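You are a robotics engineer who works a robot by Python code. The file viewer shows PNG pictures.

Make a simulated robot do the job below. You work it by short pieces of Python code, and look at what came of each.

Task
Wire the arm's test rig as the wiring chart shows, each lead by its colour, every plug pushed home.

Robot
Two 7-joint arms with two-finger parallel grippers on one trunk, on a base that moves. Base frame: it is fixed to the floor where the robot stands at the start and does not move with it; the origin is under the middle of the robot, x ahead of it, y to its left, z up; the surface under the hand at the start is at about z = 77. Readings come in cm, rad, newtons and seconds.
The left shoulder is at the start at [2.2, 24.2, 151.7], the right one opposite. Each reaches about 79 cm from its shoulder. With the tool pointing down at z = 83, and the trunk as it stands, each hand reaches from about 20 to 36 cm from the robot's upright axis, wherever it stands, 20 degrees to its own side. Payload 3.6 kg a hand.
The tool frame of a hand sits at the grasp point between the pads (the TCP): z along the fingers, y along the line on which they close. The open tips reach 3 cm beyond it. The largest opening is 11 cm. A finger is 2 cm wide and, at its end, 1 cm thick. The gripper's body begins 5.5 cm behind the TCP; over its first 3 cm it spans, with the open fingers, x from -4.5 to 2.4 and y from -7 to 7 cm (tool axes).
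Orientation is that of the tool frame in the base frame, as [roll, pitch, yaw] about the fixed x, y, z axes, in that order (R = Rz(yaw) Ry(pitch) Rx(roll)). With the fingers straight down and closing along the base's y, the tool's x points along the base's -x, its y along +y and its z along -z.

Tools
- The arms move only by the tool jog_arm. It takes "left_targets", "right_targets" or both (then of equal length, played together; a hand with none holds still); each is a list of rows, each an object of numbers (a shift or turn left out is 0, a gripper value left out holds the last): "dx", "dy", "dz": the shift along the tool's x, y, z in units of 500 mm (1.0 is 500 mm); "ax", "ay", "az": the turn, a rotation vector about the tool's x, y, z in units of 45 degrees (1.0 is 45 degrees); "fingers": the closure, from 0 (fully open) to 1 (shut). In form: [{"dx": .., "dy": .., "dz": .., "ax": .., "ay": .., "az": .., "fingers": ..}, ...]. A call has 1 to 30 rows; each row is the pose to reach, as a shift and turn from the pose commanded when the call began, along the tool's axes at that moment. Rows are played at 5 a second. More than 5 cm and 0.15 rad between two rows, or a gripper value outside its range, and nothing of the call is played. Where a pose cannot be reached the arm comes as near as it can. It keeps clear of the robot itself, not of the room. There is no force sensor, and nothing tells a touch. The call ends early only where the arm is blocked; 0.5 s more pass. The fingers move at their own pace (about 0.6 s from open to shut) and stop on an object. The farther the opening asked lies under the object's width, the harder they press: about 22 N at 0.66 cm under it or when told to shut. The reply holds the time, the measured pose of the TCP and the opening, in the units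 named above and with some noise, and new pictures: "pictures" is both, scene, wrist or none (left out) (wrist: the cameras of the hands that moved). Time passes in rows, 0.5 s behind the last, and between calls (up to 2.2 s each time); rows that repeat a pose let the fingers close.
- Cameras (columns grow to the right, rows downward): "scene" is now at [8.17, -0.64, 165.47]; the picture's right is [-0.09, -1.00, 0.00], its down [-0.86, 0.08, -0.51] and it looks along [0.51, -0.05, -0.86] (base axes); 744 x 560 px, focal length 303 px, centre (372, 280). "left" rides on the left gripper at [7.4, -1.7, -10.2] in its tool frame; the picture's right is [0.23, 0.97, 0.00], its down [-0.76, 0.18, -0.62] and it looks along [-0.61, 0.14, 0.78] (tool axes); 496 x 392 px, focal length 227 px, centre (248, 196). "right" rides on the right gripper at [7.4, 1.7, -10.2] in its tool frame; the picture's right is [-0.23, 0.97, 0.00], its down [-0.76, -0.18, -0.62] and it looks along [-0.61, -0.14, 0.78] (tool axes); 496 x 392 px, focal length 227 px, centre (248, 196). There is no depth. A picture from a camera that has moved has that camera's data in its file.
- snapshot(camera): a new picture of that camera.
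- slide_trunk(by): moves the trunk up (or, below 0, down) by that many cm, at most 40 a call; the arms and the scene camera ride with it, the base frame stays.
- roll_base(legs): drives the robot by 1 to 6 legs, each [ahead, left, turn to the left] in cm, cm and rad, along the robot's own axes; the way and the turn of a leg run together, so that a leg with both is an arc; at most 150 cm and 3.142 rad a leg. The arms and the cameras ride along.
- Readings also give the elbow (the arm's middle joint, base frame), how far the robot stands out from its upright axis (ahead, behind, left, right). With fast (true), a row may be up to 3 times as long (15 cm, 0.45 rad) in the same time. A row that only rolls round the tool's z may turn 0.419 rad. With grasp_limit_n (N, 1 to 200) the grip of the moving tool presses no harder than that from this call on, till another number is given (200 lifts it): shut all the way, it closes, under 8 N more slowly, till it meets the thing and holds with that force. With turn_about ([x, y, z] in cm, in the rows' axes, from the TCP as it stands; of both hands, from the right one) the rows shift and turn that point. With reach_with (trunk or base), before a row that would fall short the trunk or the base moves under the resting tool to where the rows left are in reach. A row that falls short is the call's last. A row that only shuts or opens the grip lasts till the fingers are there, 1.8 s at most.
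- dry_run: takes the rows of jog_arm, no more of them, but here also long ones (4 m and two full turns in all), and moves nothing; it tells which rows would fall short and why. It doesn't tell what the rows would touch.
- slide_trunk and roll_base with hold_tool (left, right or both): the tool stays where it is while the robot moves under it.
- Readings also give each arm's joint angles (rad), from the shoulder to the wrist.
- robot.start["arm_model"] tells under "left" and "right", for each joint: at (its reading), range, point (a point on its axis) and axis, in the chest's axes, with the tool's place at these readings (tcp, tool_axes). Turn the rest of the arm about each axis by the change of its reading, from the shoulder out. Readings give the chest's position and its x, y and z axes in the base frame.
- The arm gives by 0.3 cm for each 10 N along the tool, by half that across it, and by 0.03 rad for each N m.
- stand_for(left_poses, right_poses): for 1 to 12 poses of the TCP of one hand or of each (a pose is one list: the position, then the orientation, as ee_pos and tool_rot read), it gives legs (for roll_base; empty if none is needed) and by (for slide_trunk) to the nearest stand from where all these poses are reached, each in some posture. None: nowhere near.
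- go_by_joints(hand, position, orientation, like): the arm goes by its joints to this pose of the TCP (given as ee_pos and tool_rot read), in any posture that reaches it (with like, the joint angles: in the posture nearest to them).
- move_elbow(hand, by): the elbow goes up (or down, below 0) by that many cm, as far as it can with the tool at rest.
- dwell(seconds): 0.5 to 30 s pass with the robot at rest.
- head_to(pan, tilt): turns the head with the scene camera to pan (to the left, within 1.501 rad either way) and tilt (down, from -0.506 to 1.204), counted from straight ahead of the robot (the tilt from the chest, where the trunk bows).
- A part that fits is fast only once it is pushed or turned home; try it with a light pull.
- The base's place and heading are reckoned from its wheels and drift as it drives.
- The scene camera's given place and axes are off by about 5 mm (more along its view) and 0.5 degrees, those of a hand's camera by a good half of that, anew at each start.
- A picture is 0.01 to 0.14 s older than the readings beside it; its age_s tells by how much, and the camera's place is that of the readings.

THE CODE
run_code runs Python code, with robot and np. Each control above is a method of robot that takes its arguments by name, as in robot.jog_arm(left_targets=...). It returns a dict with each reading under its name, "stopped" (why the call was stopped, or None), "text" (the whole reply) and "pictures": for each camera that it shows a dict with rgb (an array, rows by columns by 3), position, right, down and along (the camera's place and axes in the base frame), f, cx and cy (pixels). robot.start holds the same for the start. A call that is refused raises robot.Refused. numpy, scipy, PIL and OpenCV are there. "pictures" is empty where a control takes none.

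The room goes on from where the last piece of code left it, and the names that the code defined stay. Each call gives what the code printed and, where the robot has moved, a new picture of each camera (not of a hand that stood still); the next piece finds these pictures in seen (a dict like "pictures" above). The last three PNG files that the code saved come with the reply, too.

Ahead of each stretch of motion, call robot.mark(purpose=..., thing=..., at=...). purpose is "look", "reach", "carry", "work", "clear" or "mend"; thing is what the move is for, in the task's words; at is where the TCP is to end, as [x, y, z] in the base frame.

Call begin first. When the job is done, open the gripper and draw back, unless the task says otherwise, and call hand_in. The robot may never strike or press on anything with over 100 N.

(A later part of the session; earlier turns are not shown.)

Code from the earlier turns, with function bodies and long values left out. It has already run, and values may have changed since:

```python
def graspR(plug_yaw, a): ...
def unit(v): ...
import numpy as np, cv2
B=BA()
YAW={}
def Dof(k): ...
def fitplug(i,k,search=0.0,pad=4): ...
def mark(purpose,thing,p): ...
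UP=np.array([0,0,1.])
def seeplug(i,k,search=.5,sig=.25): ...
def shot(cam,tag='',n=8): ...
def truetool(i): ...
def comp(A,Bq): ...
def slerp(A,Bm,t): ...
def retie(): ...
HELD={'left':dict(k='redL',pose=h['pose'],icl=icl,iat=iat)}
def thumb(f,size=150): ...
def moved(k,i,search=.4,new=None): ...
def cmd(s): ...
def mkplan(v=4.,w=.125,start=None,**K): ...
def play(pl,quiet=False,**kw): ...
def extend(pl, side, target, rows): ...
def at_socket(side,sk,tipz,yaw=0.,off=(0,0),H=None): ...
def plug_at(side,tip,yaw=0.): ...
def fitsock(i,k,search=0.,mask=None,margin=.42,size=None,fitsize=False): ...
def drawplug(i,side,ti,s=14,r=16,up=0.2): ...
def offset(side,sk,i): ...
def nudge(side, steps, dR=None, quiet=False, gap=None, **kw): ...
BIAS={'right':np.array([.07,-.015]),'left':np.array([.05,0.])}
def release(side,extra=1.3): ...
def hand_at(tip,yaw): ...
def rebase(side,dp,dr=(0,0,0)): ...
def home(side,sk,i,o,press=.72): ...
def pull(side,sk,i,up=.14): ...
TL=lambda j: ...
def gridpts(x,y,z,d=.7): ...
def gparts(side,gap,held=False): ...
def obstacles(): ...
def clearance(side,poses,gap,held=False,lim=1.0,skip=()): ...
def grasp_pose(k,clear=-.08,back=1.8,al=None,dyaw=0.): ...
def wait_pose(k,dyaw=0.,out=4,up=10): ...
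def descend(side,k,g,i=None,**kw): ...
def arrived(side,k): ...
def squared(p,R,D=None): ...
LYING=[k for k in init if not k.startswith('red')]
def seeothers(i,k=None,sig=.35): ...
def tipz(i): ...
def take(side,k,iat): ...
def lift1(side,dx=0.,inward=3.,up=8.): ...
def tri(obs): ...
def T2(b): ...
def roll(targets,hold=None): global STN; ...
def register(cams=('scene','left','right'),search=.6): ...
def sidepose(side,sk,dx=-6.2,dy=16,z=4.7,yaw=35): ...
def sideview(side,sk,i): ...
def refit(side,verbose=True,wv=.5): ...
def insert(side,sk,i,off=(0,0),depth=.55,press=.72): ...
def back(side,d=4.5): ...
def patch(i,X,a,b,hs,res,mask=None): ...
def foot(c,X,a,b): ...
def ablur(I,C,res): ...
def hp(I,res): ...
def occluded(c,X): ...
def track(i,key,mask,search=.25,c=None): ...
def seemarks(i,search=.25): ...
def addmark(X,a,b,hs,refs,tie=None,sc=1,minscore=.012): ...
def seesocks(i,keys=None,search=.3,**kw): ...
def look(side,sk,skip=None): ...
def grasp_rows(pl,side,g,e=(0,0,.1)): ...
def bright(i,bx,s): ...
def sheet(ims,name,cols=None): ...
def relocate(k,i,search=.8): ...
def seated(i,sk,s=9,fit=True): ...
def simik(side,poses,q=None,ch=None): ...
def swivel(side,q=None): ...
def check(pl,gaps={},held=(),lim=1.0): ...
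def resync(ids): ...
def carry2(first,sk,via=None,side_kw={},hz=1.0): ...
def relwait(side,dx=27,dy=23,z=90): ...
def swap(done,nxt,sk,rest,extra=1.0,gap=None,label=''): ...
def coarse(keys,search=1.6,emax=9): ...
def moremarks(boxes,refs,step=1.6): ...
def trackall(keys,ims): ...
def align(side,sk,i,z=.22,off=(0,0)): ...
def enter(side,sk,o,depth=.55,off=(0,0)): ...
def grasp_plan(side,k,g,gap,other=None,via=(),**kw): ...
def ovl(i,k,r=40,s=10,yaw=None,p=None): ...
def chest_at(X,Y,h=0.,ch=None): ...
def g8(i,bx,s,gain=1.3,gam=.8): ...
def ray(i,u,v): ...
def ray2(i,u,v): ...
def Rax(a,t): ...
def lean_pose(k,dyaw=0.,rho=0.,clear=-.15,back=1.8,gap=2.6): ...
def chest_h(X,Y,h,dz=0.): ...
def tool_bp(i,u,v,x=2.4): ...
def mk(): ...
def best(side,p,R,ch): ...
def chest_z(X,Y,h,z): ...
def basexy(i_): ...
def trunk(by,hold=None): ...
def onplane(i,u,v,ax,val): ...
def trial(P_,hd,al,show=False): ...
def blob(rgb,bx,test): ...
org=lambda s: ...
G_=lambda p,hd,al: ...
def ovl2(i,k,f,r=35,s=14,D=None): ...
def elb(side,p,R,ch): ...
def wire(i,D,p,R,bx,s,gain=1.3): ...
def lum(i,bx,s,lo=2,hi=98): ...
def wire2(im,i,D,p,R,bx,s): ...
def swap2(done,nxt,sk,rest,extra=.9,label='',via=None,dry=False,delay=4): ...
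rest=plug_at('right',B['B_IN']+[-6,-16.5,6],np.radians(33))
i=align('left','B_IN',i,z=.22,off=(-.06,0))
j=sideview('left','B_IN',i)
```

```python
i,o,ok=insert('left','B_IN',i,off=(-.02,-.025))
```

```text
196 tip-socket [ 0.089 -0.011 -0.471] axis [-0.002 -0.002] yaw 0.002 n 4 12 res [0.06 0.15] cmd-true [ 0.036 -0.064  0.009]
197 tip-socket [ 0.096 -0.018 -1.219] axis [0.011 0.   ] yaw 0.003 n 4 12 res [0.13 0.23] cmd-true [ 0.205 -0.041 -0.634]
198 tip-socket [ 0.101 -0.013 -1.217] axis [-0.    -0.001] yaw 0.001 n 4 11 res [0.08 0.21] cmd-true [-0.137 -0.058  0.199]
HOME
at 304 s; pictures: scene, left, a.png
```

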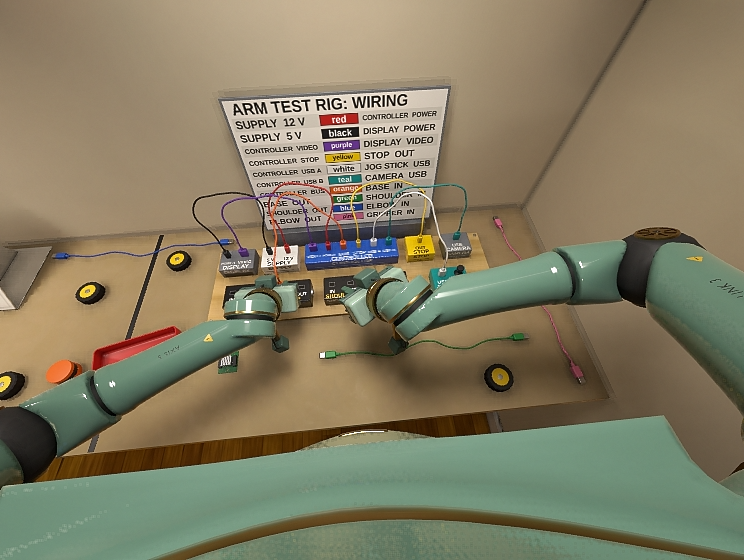

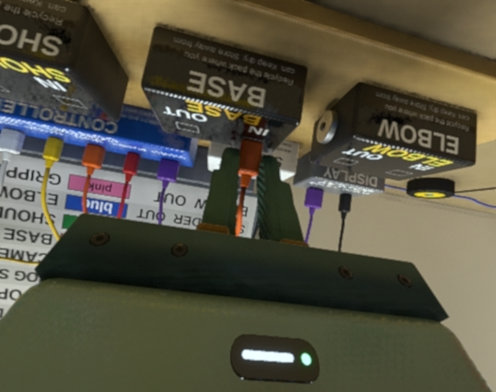

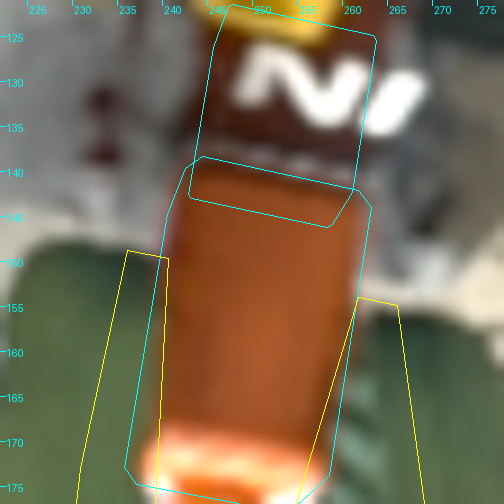

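```python
j=shot('right'); seesocks(j); B.solve(it=3,cov=False,verbose=False); sheet([drawplug(j,'left',i,20,14),seated(j,'B_IN'),seated(j,'C_BUS')],'a.png',3)
print(YAW['greenR'],YAW['greenL'],B['greenR'],B['greenL'])
gR=grasp_pose('greenR',clear=-.17,back=1.8); pre=(gR[0]+2*UP,gR[1]); c=cmd('right')
wL=(np.array([50.,-17.,90.]),graspR(np.pi/2-.15,np.radians(18)))
def mk():
    bk=back('left')
    return mkplan(right=[(np.array([54,-50,92.]),slerp(c[1],gR[1],.45)),(gR[0]+[.5,1,7.5],slerp(c[1],gR[1],.95)),pre],gr=3.0,left=[bk,(bk[0]+[-4,0,2.5],slerp(bk[1],wL[1],.15)),wL],v=3.8)
pl=mk(); print(check(pl,{'left':2.3,'right':3.},lim=2.))
for s in pl:
    S_=simik(s,pl[s]['poses']); print(s,[(round(v[3],2),int(v[1][1])) for v in S_[::2]])
```

```text
-1.5676252063131648 1.570799912627508 [ 49.135 -70.181  77.67 ] [ 49.33  -27.693  77.656]
  left clear {('fing', 'boxBs'): (1.85, 0), ('fing', 'plugB_IN'): (0.35, 0)} span 1.0-2.1
  right clear {('fing', 'wheel3'): (1.55, 18), ('fing', 'table'): (1.83, 18)} span 0.1-2.1
  hands apart 9.3
19 rows: every row is in reach
   left elbow end [ 42.   5. 112.] Y range 5.0 10.0 zmin 105.0 margin 0.32 phi 1.29
   right elbow end [ 47. -71. 119.] Y range -75.0 -71.0 zmin 114.0 margin 0.15 phi 2.21
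True
left [(np.float64(0.68), 6), (np.float64(0.43), 8), (np.float64(0.33), 9), (np.float64(0.33), 10), (np.float64(0.34), 10), (np.float64(0.37), 9), (np.float64(0.41), 8), (np.float64(0.45), 7), (np.float64(0.5), 5), (np.float64(0.52), 5)]
right [(np.float64(0.52), -70), (np.float64(0.47), -72), (np.float64(0.44), -73), (np.float64(0.44), -74), (np.float64(0.46), -75), (np.float64(0.41), -75), (np.float64(0.32), -74), (np.float64(0.23), -74), (np.float64(0.15), -72), (np.float64(0.15), -71)]
at 304 s; pictures: scene, a.png
```

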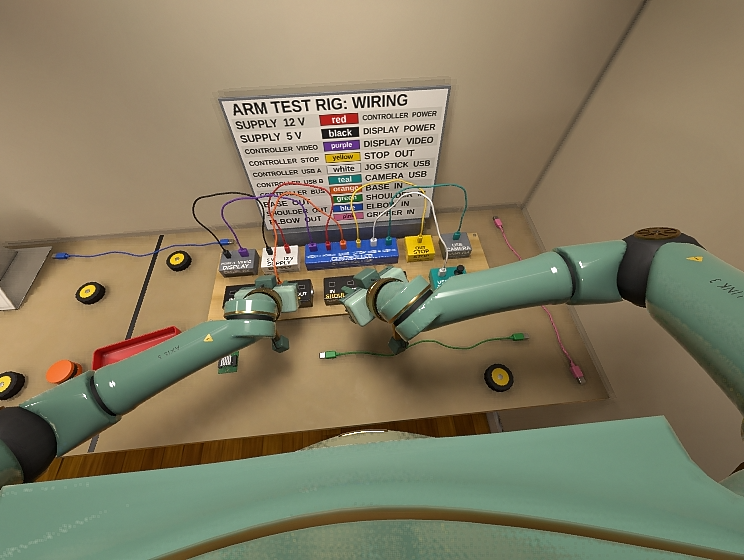

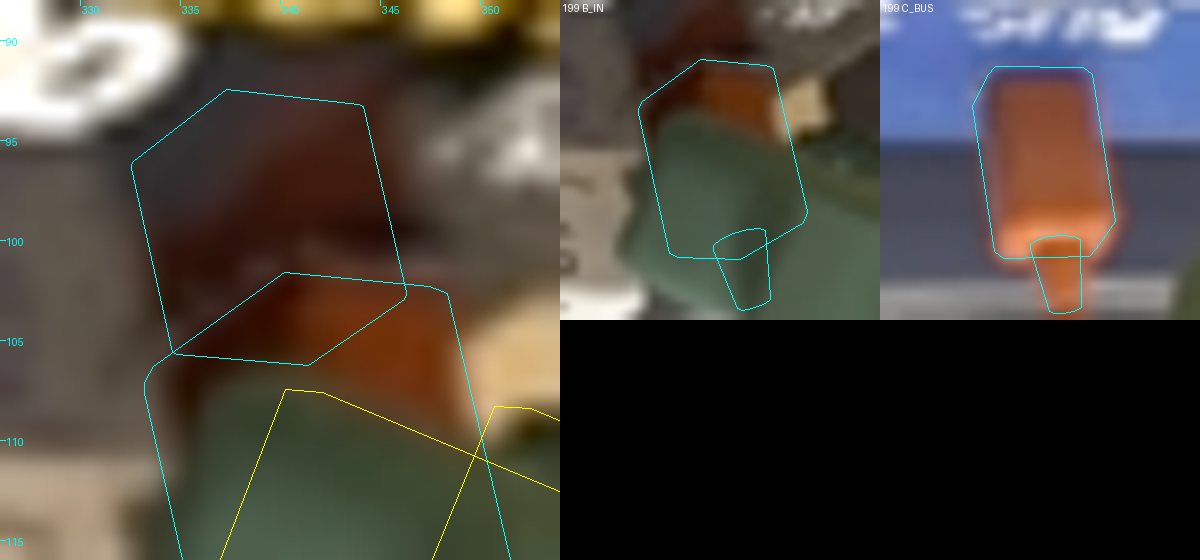

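```python
mark('clear','orange lead',wL[0]); release('left',.9)
mark('reach','green lead',gR[0]); play(mk())
k='greenR'; ir=shot('right'); f=seeplug(ir,k,.6,sig=.2); YAW[k]=f['x'][2]; seesocks(ir); seeothers(ir,k); B.solve(it=3,cov=False,verbose=False); ovl(ir,k,45,9).save('a.png')
```

```text
gap 2.3
left at [ 50.01 -17.04  90.01] err [ 0.01 -0.04  0.01] [ 0.002 -0.002 -0.001] gap 2.3 q [ 0.94  0.6  -1.52  1.99  1.61 -2.25  0.49] elb [ 42.   5. 112.] t 309.4
right at [ 48.97 -67.98  81.66] err [-0.15  0.13 -0.03] [0.002 0.004 0.001] gap 3.03 q [ 1.16  0.61 -2.16  1.67  1.47 -1.97  0.54] elb [ 44. -74. 116.] t 309.4
200 greenR fit-pred [ 0.11 -0.01] yaw -1.662 e 5.8
at 309 s; pictures: scene, right, left, a.png
```

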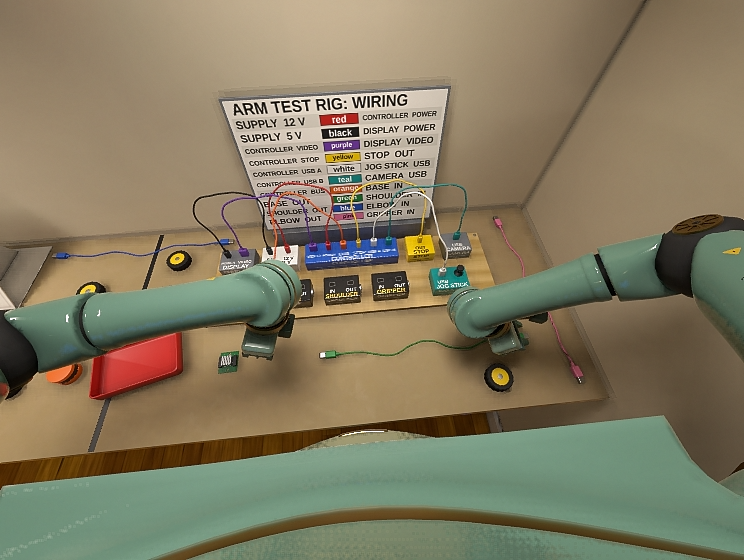

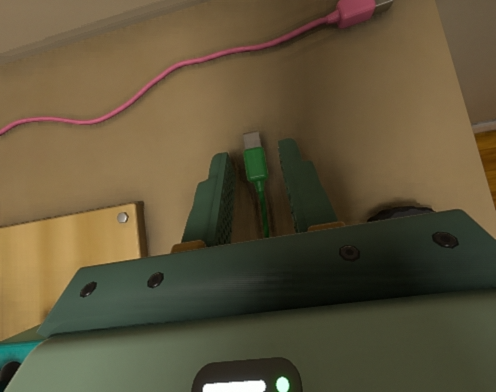

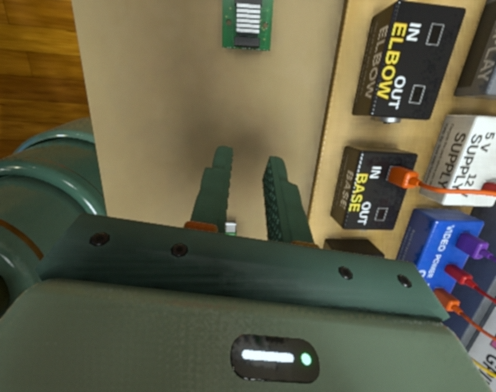

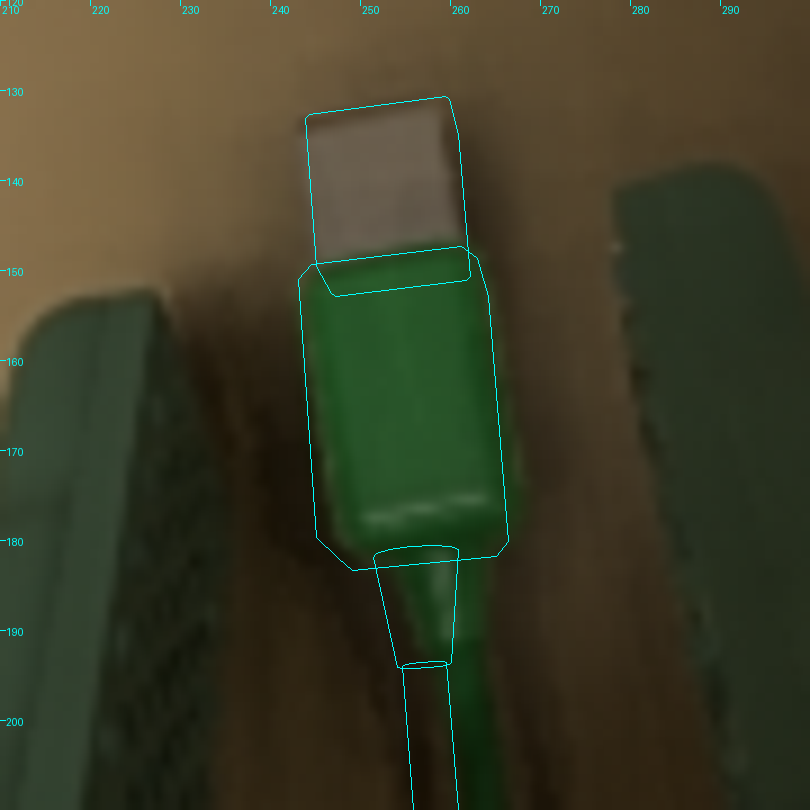

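```python
YAW[k]=-1.57; B.obs[(ir,k)]=(*(f['uv']+[1.1,-.4]),.25); B.solve(it=3,cov=False,verbose=False)
gR=grasp_pose(k,clear=-.17,back=1.75); iat=descend('right',k,gR,ir); print(YAW[k]); YAW[k]=-1.57
ovl(iat,k,45,9).save('a.png')
```

```text
201 greenR fit-pred [-0.01 -0.12] yaw -1.618 e 4.5
tip over table 0.048 true-cmd [-0.15  0.28  0.16] plug in tool [0.81 0.03 3.94]
-1.617803363769012
at 310 s; pictures: scene, right, a.png
```

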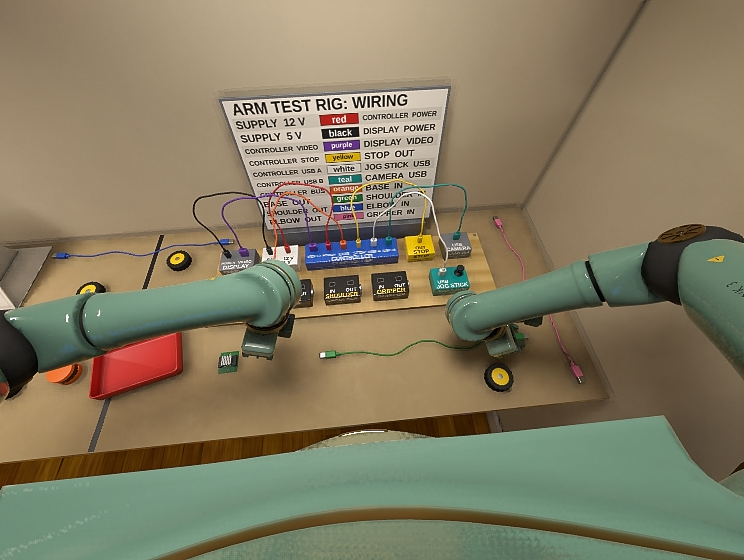

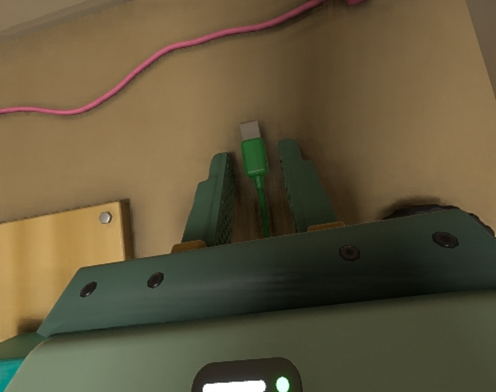

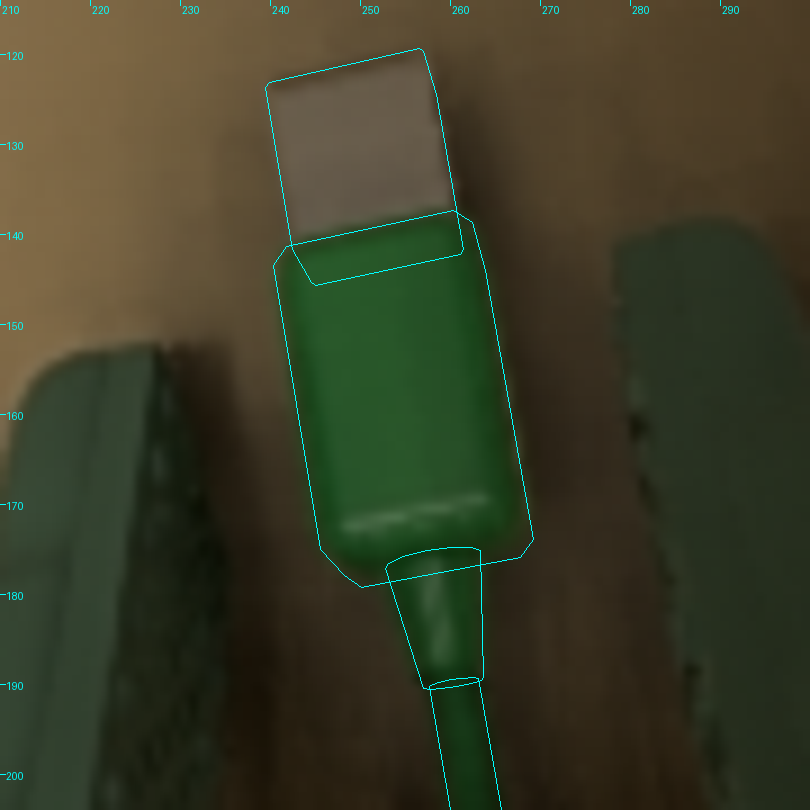

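```python
im=take('right',k,iat); icl=HELD['right']['icl']; drawplug(icl,'right',icl,10,40,-.6).save('a.png')
gL=grasp_pose('greenL',clear=-.17,back=1.8,dyaw=-.1); pre=(gL[0]+2*UP,gL[1]); c=cmd('left')
pl=mkplan(right=lift1('right',dx=2.,inward=3.5,up=8),left=[(gL[0]+[0,3,7],slerp(c[1],gL[1],.8)),pre],gl=3.0,dl=2,v=3.5)
print(check(pl,{'left':3.},held=('right',),lim=2.))
```

```text
right gap 1.42 t 310.7
right greenR tipz 0.048 0.022 fit [ 0.004 -0.089  0.021] e 4.3 y 0.089 skew -0.021 depth -2.179 axial 3.36
  left clear {('fing', 'table'): (1.82, 11)} span 1.1-1.5
  right clear {('body', 'wheel3'): (1.23, 0), ('fing', 'table'): (0.66, 0), ('plug', 'table'): (0.64, 0)} span 0.1-2.0
  hands apart 6.7
12 rows: every row is in reach
   left elbow end [ 43. -18. 108.] Y range -18.0 5.0 zmin 108.0 margin 0.24 phi 1.29
   right elbow end [ 37. -83. 120.] Y range -83.0 -74.0 zmin 115.0 margin 0.41 phi 1.8
ELBOW NEAR WALL
False
at 311 s; pictures: scene, right, a.png
```

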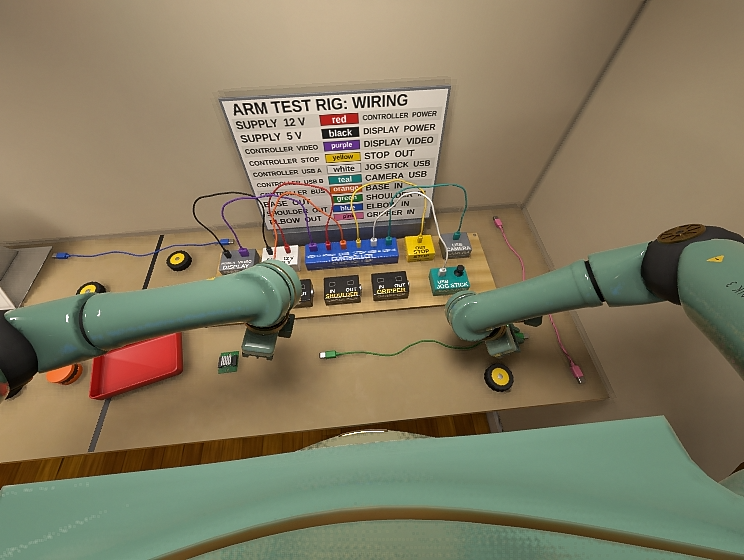

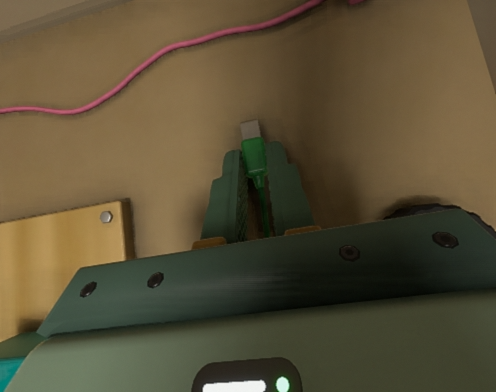

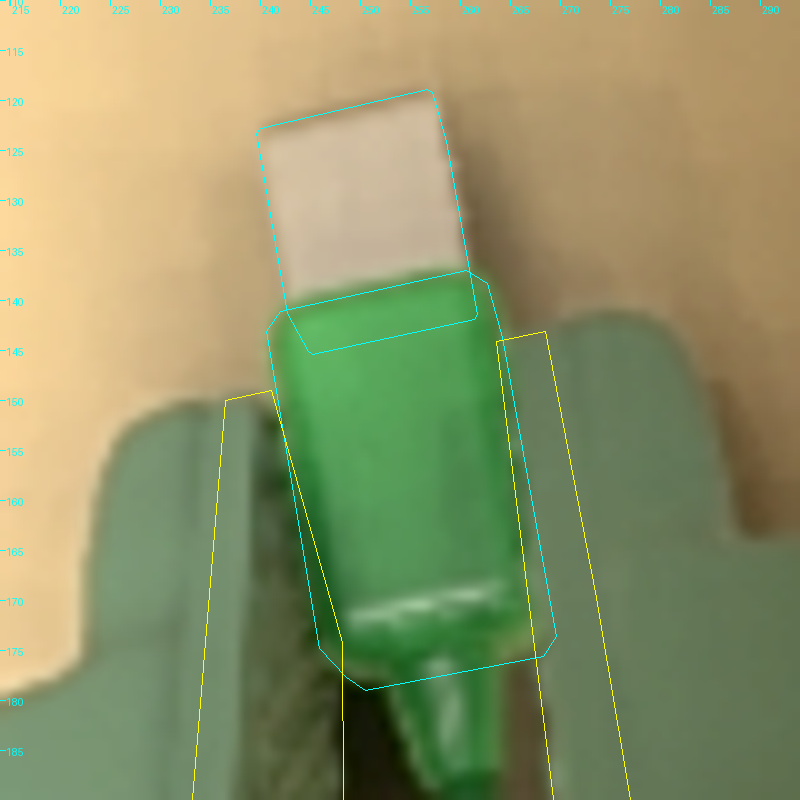

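```python
cR=cmd('right')
for P_,hd,al in[((55.5,-66.5,84.5),-1.57,36),((55,-66,85),-1.65,36),((55,-66,86),-1.7,38)]:
    t=G_(P_,hd,al); pl=mkplan(right=[(cR[0]+[.5,.2,2.5],cR[1]),t],left=[(gL[0]+[0,3,7],slerp(c[1],gL[1],.8)),pre],gl=3.0,dl=2,v=3.5)
    print(check(pl,{'left':3.},held=('right',),lim=2.5), (t[0]-19*t[1][:,2]).round(1))
```

```text
left clear {('fing', 'table'): (1.82, 8)} span 1.1-1.5
  right clear {('body', 'wheel3'): (0.74, 0), ('fing', 'table'): (0.17, 0), ('fing', 'wheel3'): (2.41, 0), ('plug', 'table'): (0.15, 0)} span 0.1-2.1
  hands apart 4.0
9 rows: every row is in reach
   left elbow end [ 43. -18. 108.] Y range -18.0 5.0 zmin 108.0 margin 0.24 phi 1.28
   right elbow end [ 45. -75. 118.] Y range -75.0 -74.0 zmin 115.0 margin 0.42 phi 1.88
True [ 55.5 -55.3  99.9]
  left clear {('fing', 'table'): (1.82, 8)} span 1.1-1.5
  right clear {('body', 'wheel3'): (0.74, 0), ('fing', 'table'): (0.17, 0), ('fing', 'wheel3'): (2.41, 0), ('plug', 'table'): (0.15, 0)} span 0.1-2.1
  hands apart 4.0
9 rows: every row is in reach
   left elbow end [ 43. -18. 108.] Y range -18.0 5.0 zmin 108.0 margin 0.24 phi 1.28
   right elbow end [ 45. -75. 118.] Y range -75.0 -74.0 zmin 115.0 margin 0.42 phi 1.87
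True [ 55.9 -54.9 100.4]
  left clear {('fing', 'table'): (1.82, 8)} span 1.1-1.5
  right clear {('body', 'wheel3'): (0.76, 0), ('fing', 'table'): (0.19, 0), ('fing', 'wheel3'): (2.41, 0), ('plug', 'table'): (0.17, 0)} span 0.1-2.1
  hands apart 4.1
9 rows: every row is in reach
   left elbow end [ 43. -18. 108.] Y range -18.0 5.0 zmin 108.0 margin 0.24 phi 1.28
   right elbow end [ 46. -74. 119.] Y range -74.0 -74.0 zmin 115.0 margin 0.42 phi 1.88
True [ 56.5 -54.4 101. ]
at 311 s; pictures: scene
```

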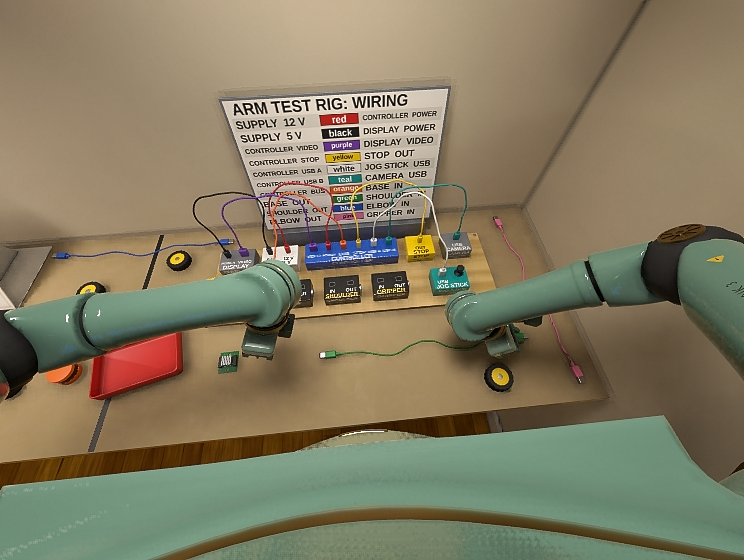

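```python
t=G_((55.5,-66.5,85),-1.57,32); pl=mkplan(right=[(cR[0]+[.5,.2,2.5],cR[1]),t],left=[(gL[0]+[0,3,7],slerp(c[1],gL[1],.8)),pre],gl=3.0,dl=3,v=3.5)
ok=check(pl,{'left':3.},held=('right',),lim=2.5); assert min(v[1][1] for v in simik('right',pl['right']['poses']))>-78
mark('reach','green lead, second plug',gL[0]); play(pl)
k='greenL'; il=shot('left'); seesocks(il); B.solve(it=3,cov=False,verbose=False); f=fitplug(il,k,.8); print(f['x'],B[k],YAW[k],f['e']); ovl(il,k,45,9,yaw=f['x'][2],p=np.r_[f['x'][:2],B[k][2]]).save('a.png')
```

```text
left clear {('fing', 'table'): (1.82, 9)} span 1.1-1.5
  right clear {('body', 'wheel3'): (0.71, 0), ('fing', 'table'): (0.14, 0), ('fing', 'wheel3'): (2.4, 0), ('plug', 'table'): (0.12, 0)} span 0.1-2.1
  hands apart 5.3
10 rows: every row is in reach
   left elbow end [ 43. -18. 108.] Y range -18.0 5.0 zmin 108.0 margin 0.24 phi 1.28
   right elbow end [ 44. -76. 119.] Y range -76.0 -74.0 zmin 115.0 margin 0.42 phi 1.87
left at [ 49.07 -29.75  81.5 ] err [-0.06  0.   -0.18] [ 0.005 -0.002  0.005] gap 3.0 q [ 0.92 -0.18 -1.9   1.04  1.78 -2.43  0.76] elb [ 43. -18. 109.] t 313.2
right at [ 55.59 -66.33  84.84] err [ 0.09  0.17 -0.16] [-0.     0.001 -0.004] gap 1.42 q [ 1.24  0.69 -2.    1.65  1.48 -1.78  0.22] elb [ 44. -76. 119.] t 313.2
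[ 49.398 -27.778   1.598] [ 49.331 -27.695  77.651] 1.570799912627508 7.511317865941193
at 313 s; pictures: scene, right, left, a.png
```

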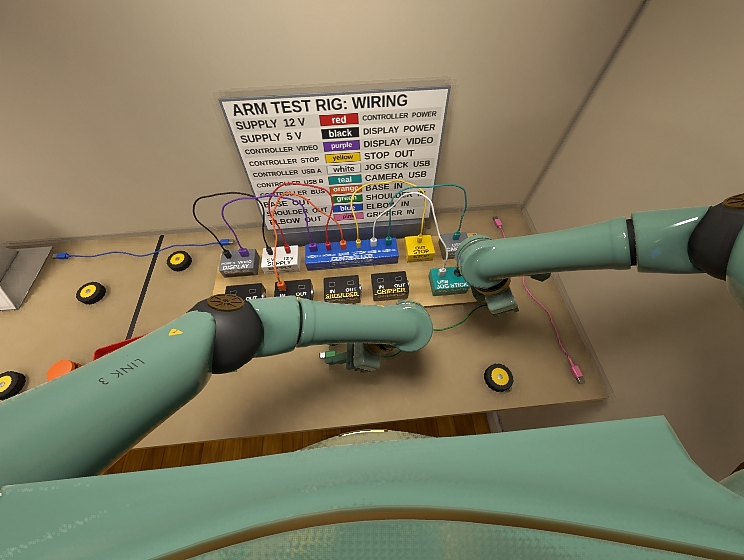

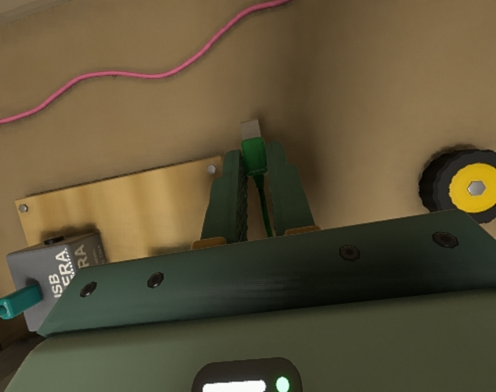

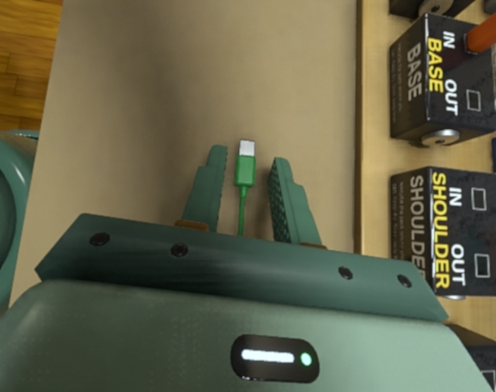

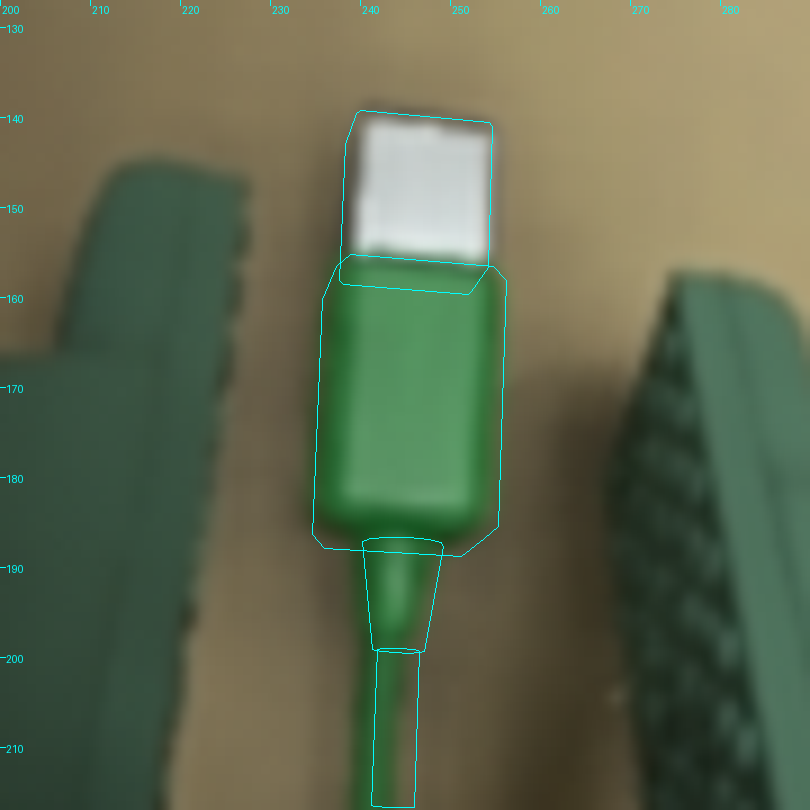

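```python
k=relocate('greenL',il,.3); YAW[k]=1.575; print(k,B[k],LYING)
gL=grasp_pose(k,clear=-.17,back=1.8,dyaw=-.1); iat=descend('left',k,gL,il)
if tipz(iat)<.09: im=take('left',k,iat); icl=HELD['left']['icl']; drawplug(icl,'left',icl,10,40,-.6).save('a.png')
```

```text
greenL2 [ 49.396 -27.781  77.666] ['pinkR', 'pinkL']
204 greenL2 fit-pred [-0.07  0.01] yaw 1.57 e 5.6
tip over table -0.021 true-cmd [ 0.02 -0.03  0.03] plug in tool [ 0.78 -0.19  3.83]
left gap 1.4 t 314.9
left greenL2 tipz -0.021 0.001 fit [0.071 0.057 0.023] e 5.5 y -0.032 skew -0.023 depth -2.153 axial 3.393
at 315 s; pictures: scene, left, a.png
```

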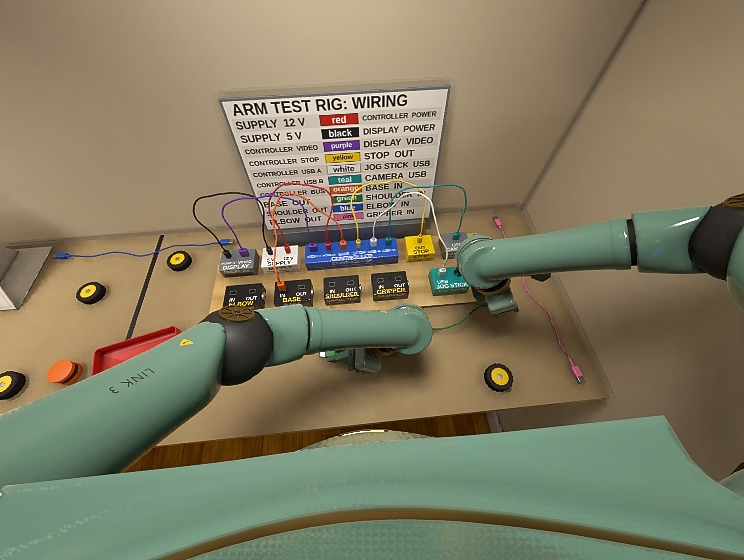

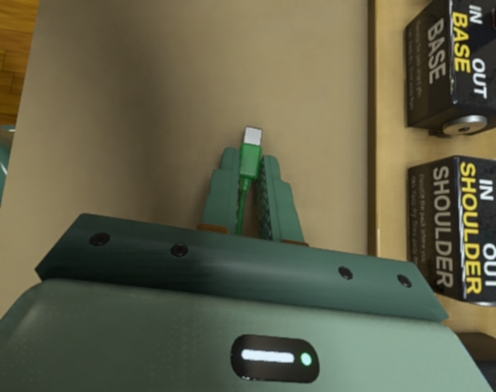

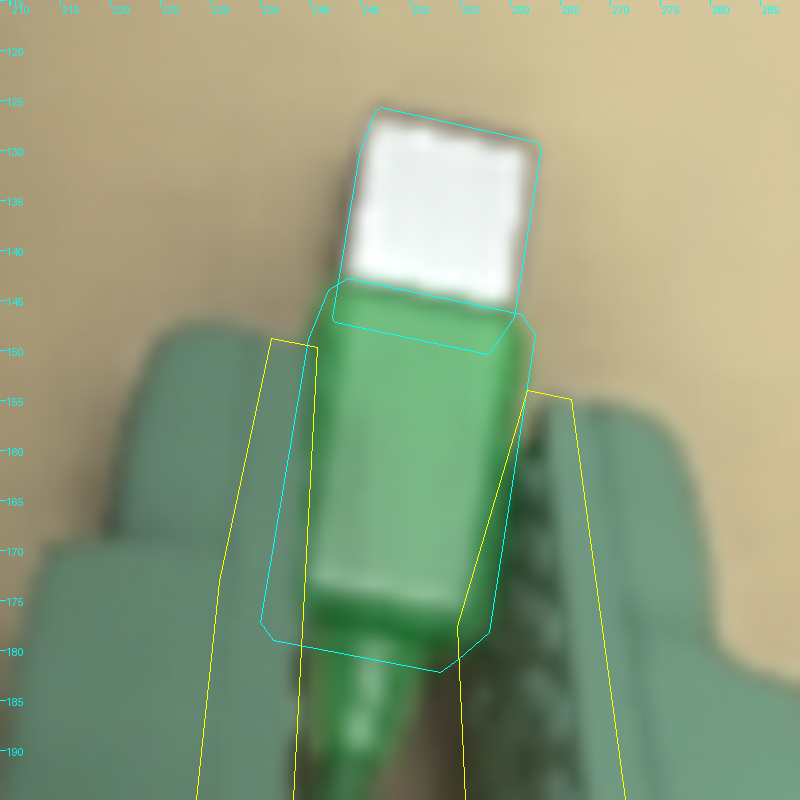

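```python
hov=at_socket('left','B_OUT',1.0,off=BIAS['left']); w=plug_at('right',*sidepose('right','B_OUT',dx=-6,dy=17,z=5.5,yaw=33)); cL=cmd('left'); cR=cmd('right')
pl=mkplan(left=[(cL[0]+[0,-.2,3],cL[1]),(np.array([53,-26,90.]),slerp(cL[1],hov[1],.45)),(hov[0]+[-4.5,0,2.6],slerp(cL[1],hov[1],.95)),(hov[0]+[-.3,0,1.3],hov[1]),hov],
          right=[(np.array([57.5,-54,90.]),slerp(cR[1],w[1],.5)),w],dr=4)
print(check(pl,held=('left','right'),lim=1.5),len(pl['left']['poses']))
print([round(float(np.linalg.norm(comp(a,HELD['left']['pose'])[0]-comp(c,HELD['right']['pose'])[0])),1) for a,c in zip(pl['left']['poses'],pl['right']['poses'])])
print([ (int(v[1][1]),v[2].round(0).tolist()) for v in simik('right',pl['right']['poses'])][::2])
```

```text
left clear {('fing', 'table'): (0.88, 0), ('plug', 'table'): (0.85, 0), ('plug', 'boxBs'): (0.99, 20)} span 0.1-2.1
  right clear {} span 0.1-2.0
  hands apart 4.8
21 rows: every row is in reach
   left elbow end [ 41.   4. 110.] Y range -19.0 6.0 zmin 109.0 margin 0.21 phi 1.33
   right elbow end [ 39. -75. 110.] Y range -79.0 -75.0 zmin 110.0 margin 0.47 phi 1.27
ELBOW NEAR WALL
False 21
[43.3, 43.1, 43.4, 43.7, 43.5, 42.4, 40.7, 39.0, 37.3, 35.5, 33.7, 31.8, 29.9, 28.1, 26.2, 24.3, 22.5, 20.8, 19.3, 18.8, 18.6]
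[(-76, [55.0, -56.0, 101.0]), (-76, [55.0, -56.0, 101.0]), (-76, [56.0, -56.0, 101.0]), (-77, [56.0, -56.0, 104.0]), (-77, [55.0, -55.0, 106.0]), (-78, [54.0, -55.0, 108.0]), (-78, [53.0, -54.0, 108.0]), (-78, [51.0, -53.0, 108.0]), (-77, [49.0, -51.0, 107.0]), (-76, [47.0, -49.0, 106.0]), (-75, [46.0, -47.0, 105.0])]
at 315 s; pictures: scene
```

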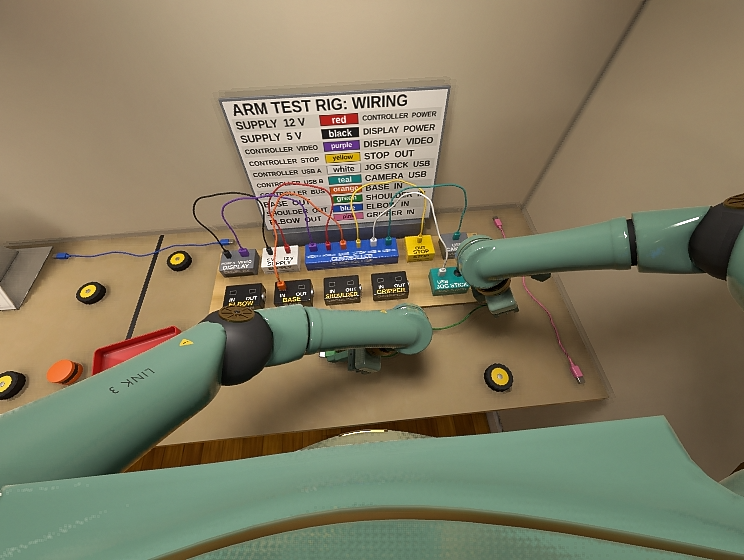

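```python
pl=mkplan(left=[(cL[0]+[0,.1,3],cL[1]),(np.array([53,-25.5,90.]),slerp(cL[1],hov[1],.45)),(hov[0]+[-4.5,0,2.6],slerp(cL[1],hov[1],.95)),(hov[0]+[-.3,0,1.3],hov[1]),hov],
          right=[(np.array([57,-53,88.5]),slerp(cR[1],w[1],.36)),w],dr=4)
ok=check(pl,held=('left','right'),lim=1.5); em=min(v[1][1] for v in simik('right',pl['right']['poses'])); print(em)
assert em>-78.2
mark('carry','green lead to BASE OUT',hov[0]); play(pl)
i,o,R=look('left','B_OUT',skip=())
j=sideview('left','B_OUT',i)
```

```text
left clear {('fing', 'table'): (0.88, 0), ('plug', 'table'): (0.85, 0), ('plug', 'boxBs'): (0.99, 20)} span 0.1-2.1
  right clear {} span 0.1-2.0
  hands apart 5.0
21 rows: every row is in reach
   left elbow end [ 41.   4. 110.] Y range -19.0 6.0 zmin 109.0 margin 0.21 phi 1.32
   right elbow end [ 39. -75. 111.] Y range -77.0 -75.0 zmin 111.0 margin 0.47 phi 1.28
ELBOW NEAR WALL
-76.55021319630293
left at [ 62.98 -21.95  87.42] err [ 0.11 -0.02 -0.11] [ 0.005  0.001 -0.001] gap 1.39 q [ 0.84  0.56 -1.57  1.79  0.42 -1.46  1.99] elb [ 41.   4. 110.] t 319.6
right at [ 57.08 -40.07  92.13] err [0.01 0.03 0.13] [ 0.     0.    -0.004] gap 1.42 q [ 0.81  0.65 -1.51  2.04  0.44 -1.17  1.38] elb [ 39. -75. 110.] t 319.6
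206 tip-socket [0.225 0.048 0.934] axis [0.    0.005] yaw -0.001 n 3 12 res [0.09 0.29] cmd-true [-0.096 -0.025  0.071]
side n 28 px per cm in X [-6.5  3.8] now [0.225 0.048 0.935]
at 320 s; pictures: scene, right, left, a.png
```

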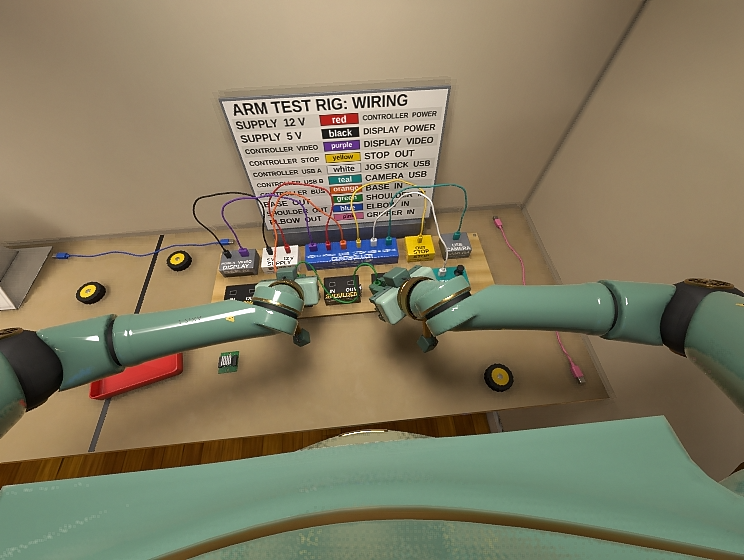

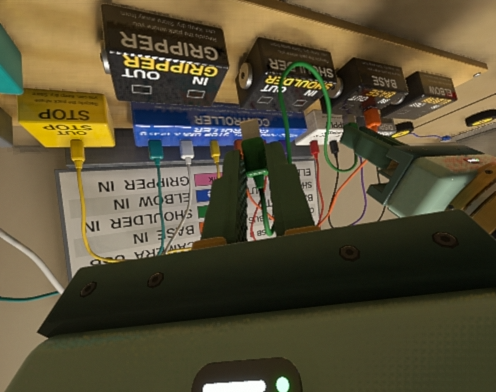

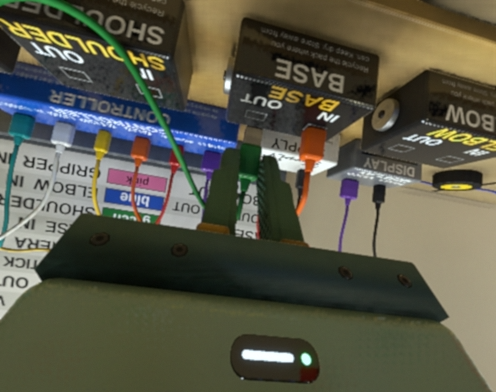

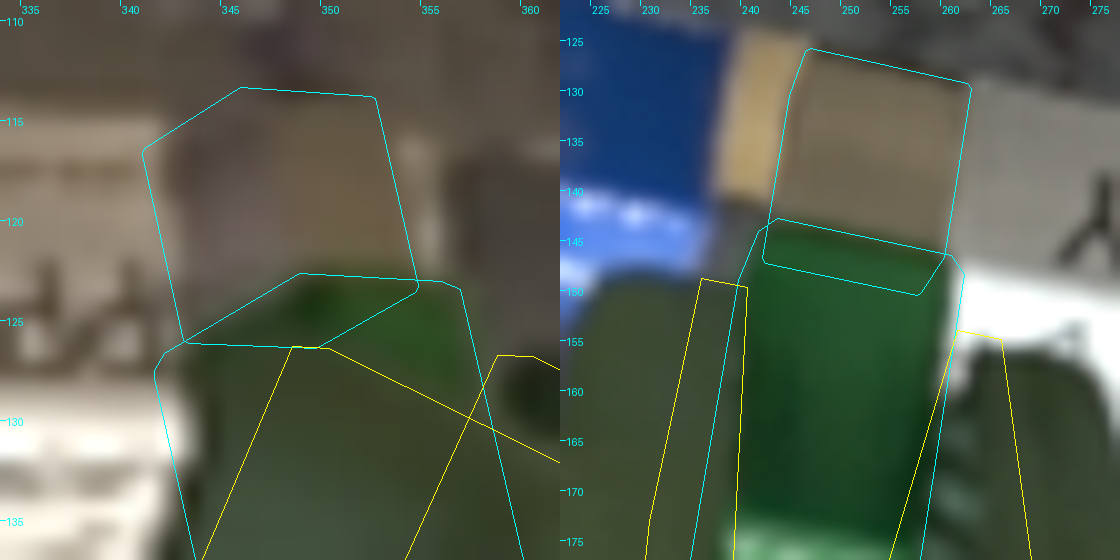

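```python
js=shot('scene')
def tri2(obs):
    A=np.zeros((3,3)); b_=np.zeros(3); rs=[]
    for i_,u,v in obs:
        p,d=ray2(i_,u,v); d=unit(d); M=np.eye(3)-np.outer(d,d); A+=M; b_+=M@p; rs.append((M,p))
    x=np.linalg.solve(A,b_); return x.round(1),[round(float(np.linalg.norm(M@(x-p))),2) for M,p in rs]
print(tri2([(j,302,64),(js,343,298)]))
sheet([g8(js,(270,230,420,330),7,1.1),g8(j,(240,40,390,200),5,1.5)],'a.png')
```

```text
(array([ 61.5, -31.2,  80.3]), [0.31, 0.31])
at 320 s; pictures: a.png
```

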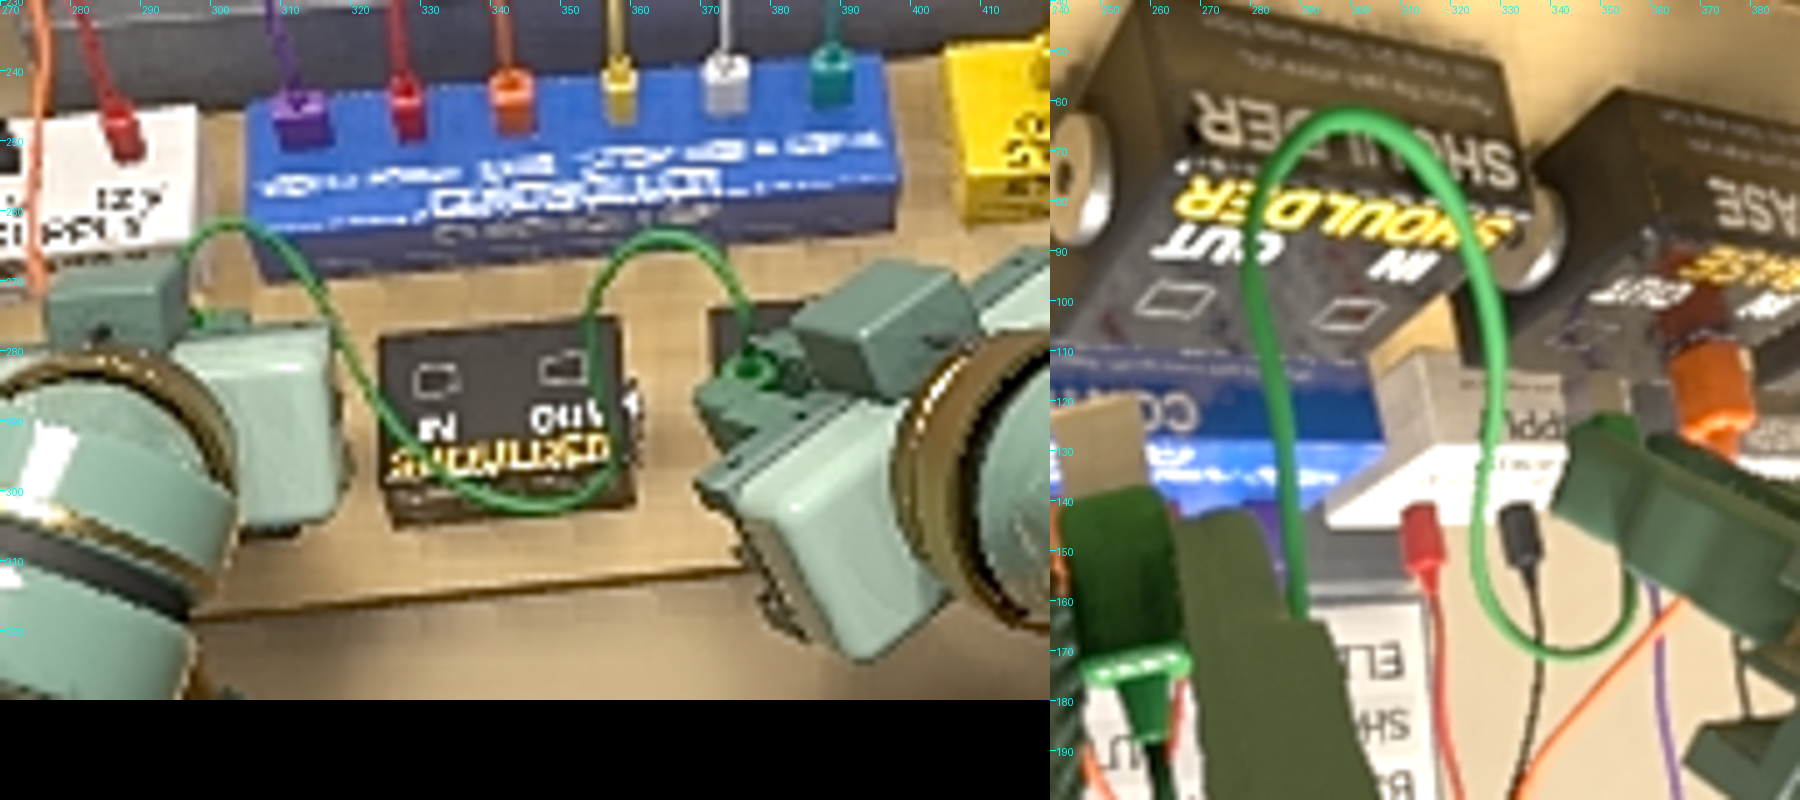

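```python
mark('work','green lead into BASE OUT',at_socket('left','B_OUT',-1.28)[0])
def align2(side,sk,i,z=.22,off=(0,0),mean=None):
    # aim with the mean servo error rather than the present one
    o,R=offset(side,sk,i); e=(cmd(side)[0]-truetool(i)[0])[:2]; m=np.array(mean if mean is not None else e)
    d=np.r_[BIAS[side]+np.array(off)-o[:2]+(m-e)*.6,min(z-o[2],0)]
    nudge(side,[d*[1,1,.6],d],quiet=True); i,o,R=look(side,sk); return i
i=align2('left','B_OUT',i,off=(-.02,0),mean=(0,-.05))
```

```text
209 tip-socket [0.255 0.063 0.272] axis [0.001 0.005] yaw -0.002 n 3 10 res [0.12 0.25] cmd-true [-0.18  -0.101  0.021]
at 320 s; pictures: scene, left
```

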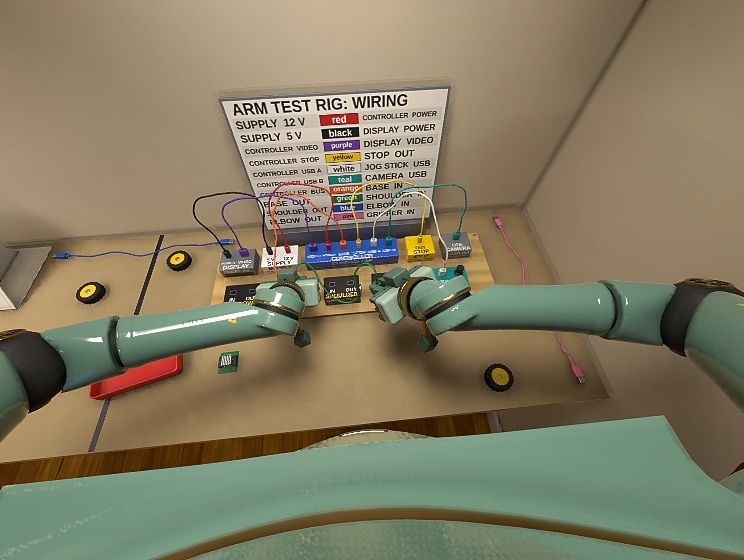

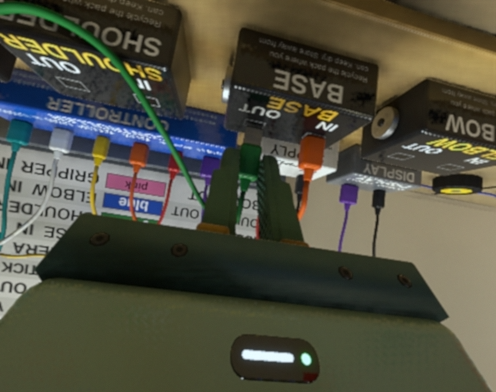

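```python
d=np.array([-.1,-.05,-.08]); nudge('left',[d,d],quiet=True); i,o,R=look('left','B_OUT')
if abs(o[0]-.11)<.08 and abs(o[1])<.08: i,o,ok=insert('left','B_OUT',i,off=((o[0]-.11)*.4-.02,o[1]*.4))
```

```text
210 tip-socket [ 0.061 -0.015  0.238] axis [0.001 0.005] yaw -0.003 n 3 8 res [0.08 0.17] cmd-true [-0.085 -0.075 -0.025]
211 tip-socket [ 0.094 -0.008 -0.513] axis [0.004 0.006] yaw -0.002 n 3 10 res [0.08 0.26] cmd-true [-0.007 -0.068 -0.056]
212 tip-socket [ 0.108 -0.013 -1.246] axis [0.014 0.005] yaw 0.003 n 3 6 res [0.13 0.24] cmd-true [ 0.152 -0.053 -0.725]
213 tip-socket [ 0.096 -0.007 -1.244] axis [0.007 0.001] yaw -0.0 n 3 5 res [0.07 0.1 ] cmd-true [-0.129 -0.085  0.096]
HOME
at 324 s; pictures: scene, left, a.png
```

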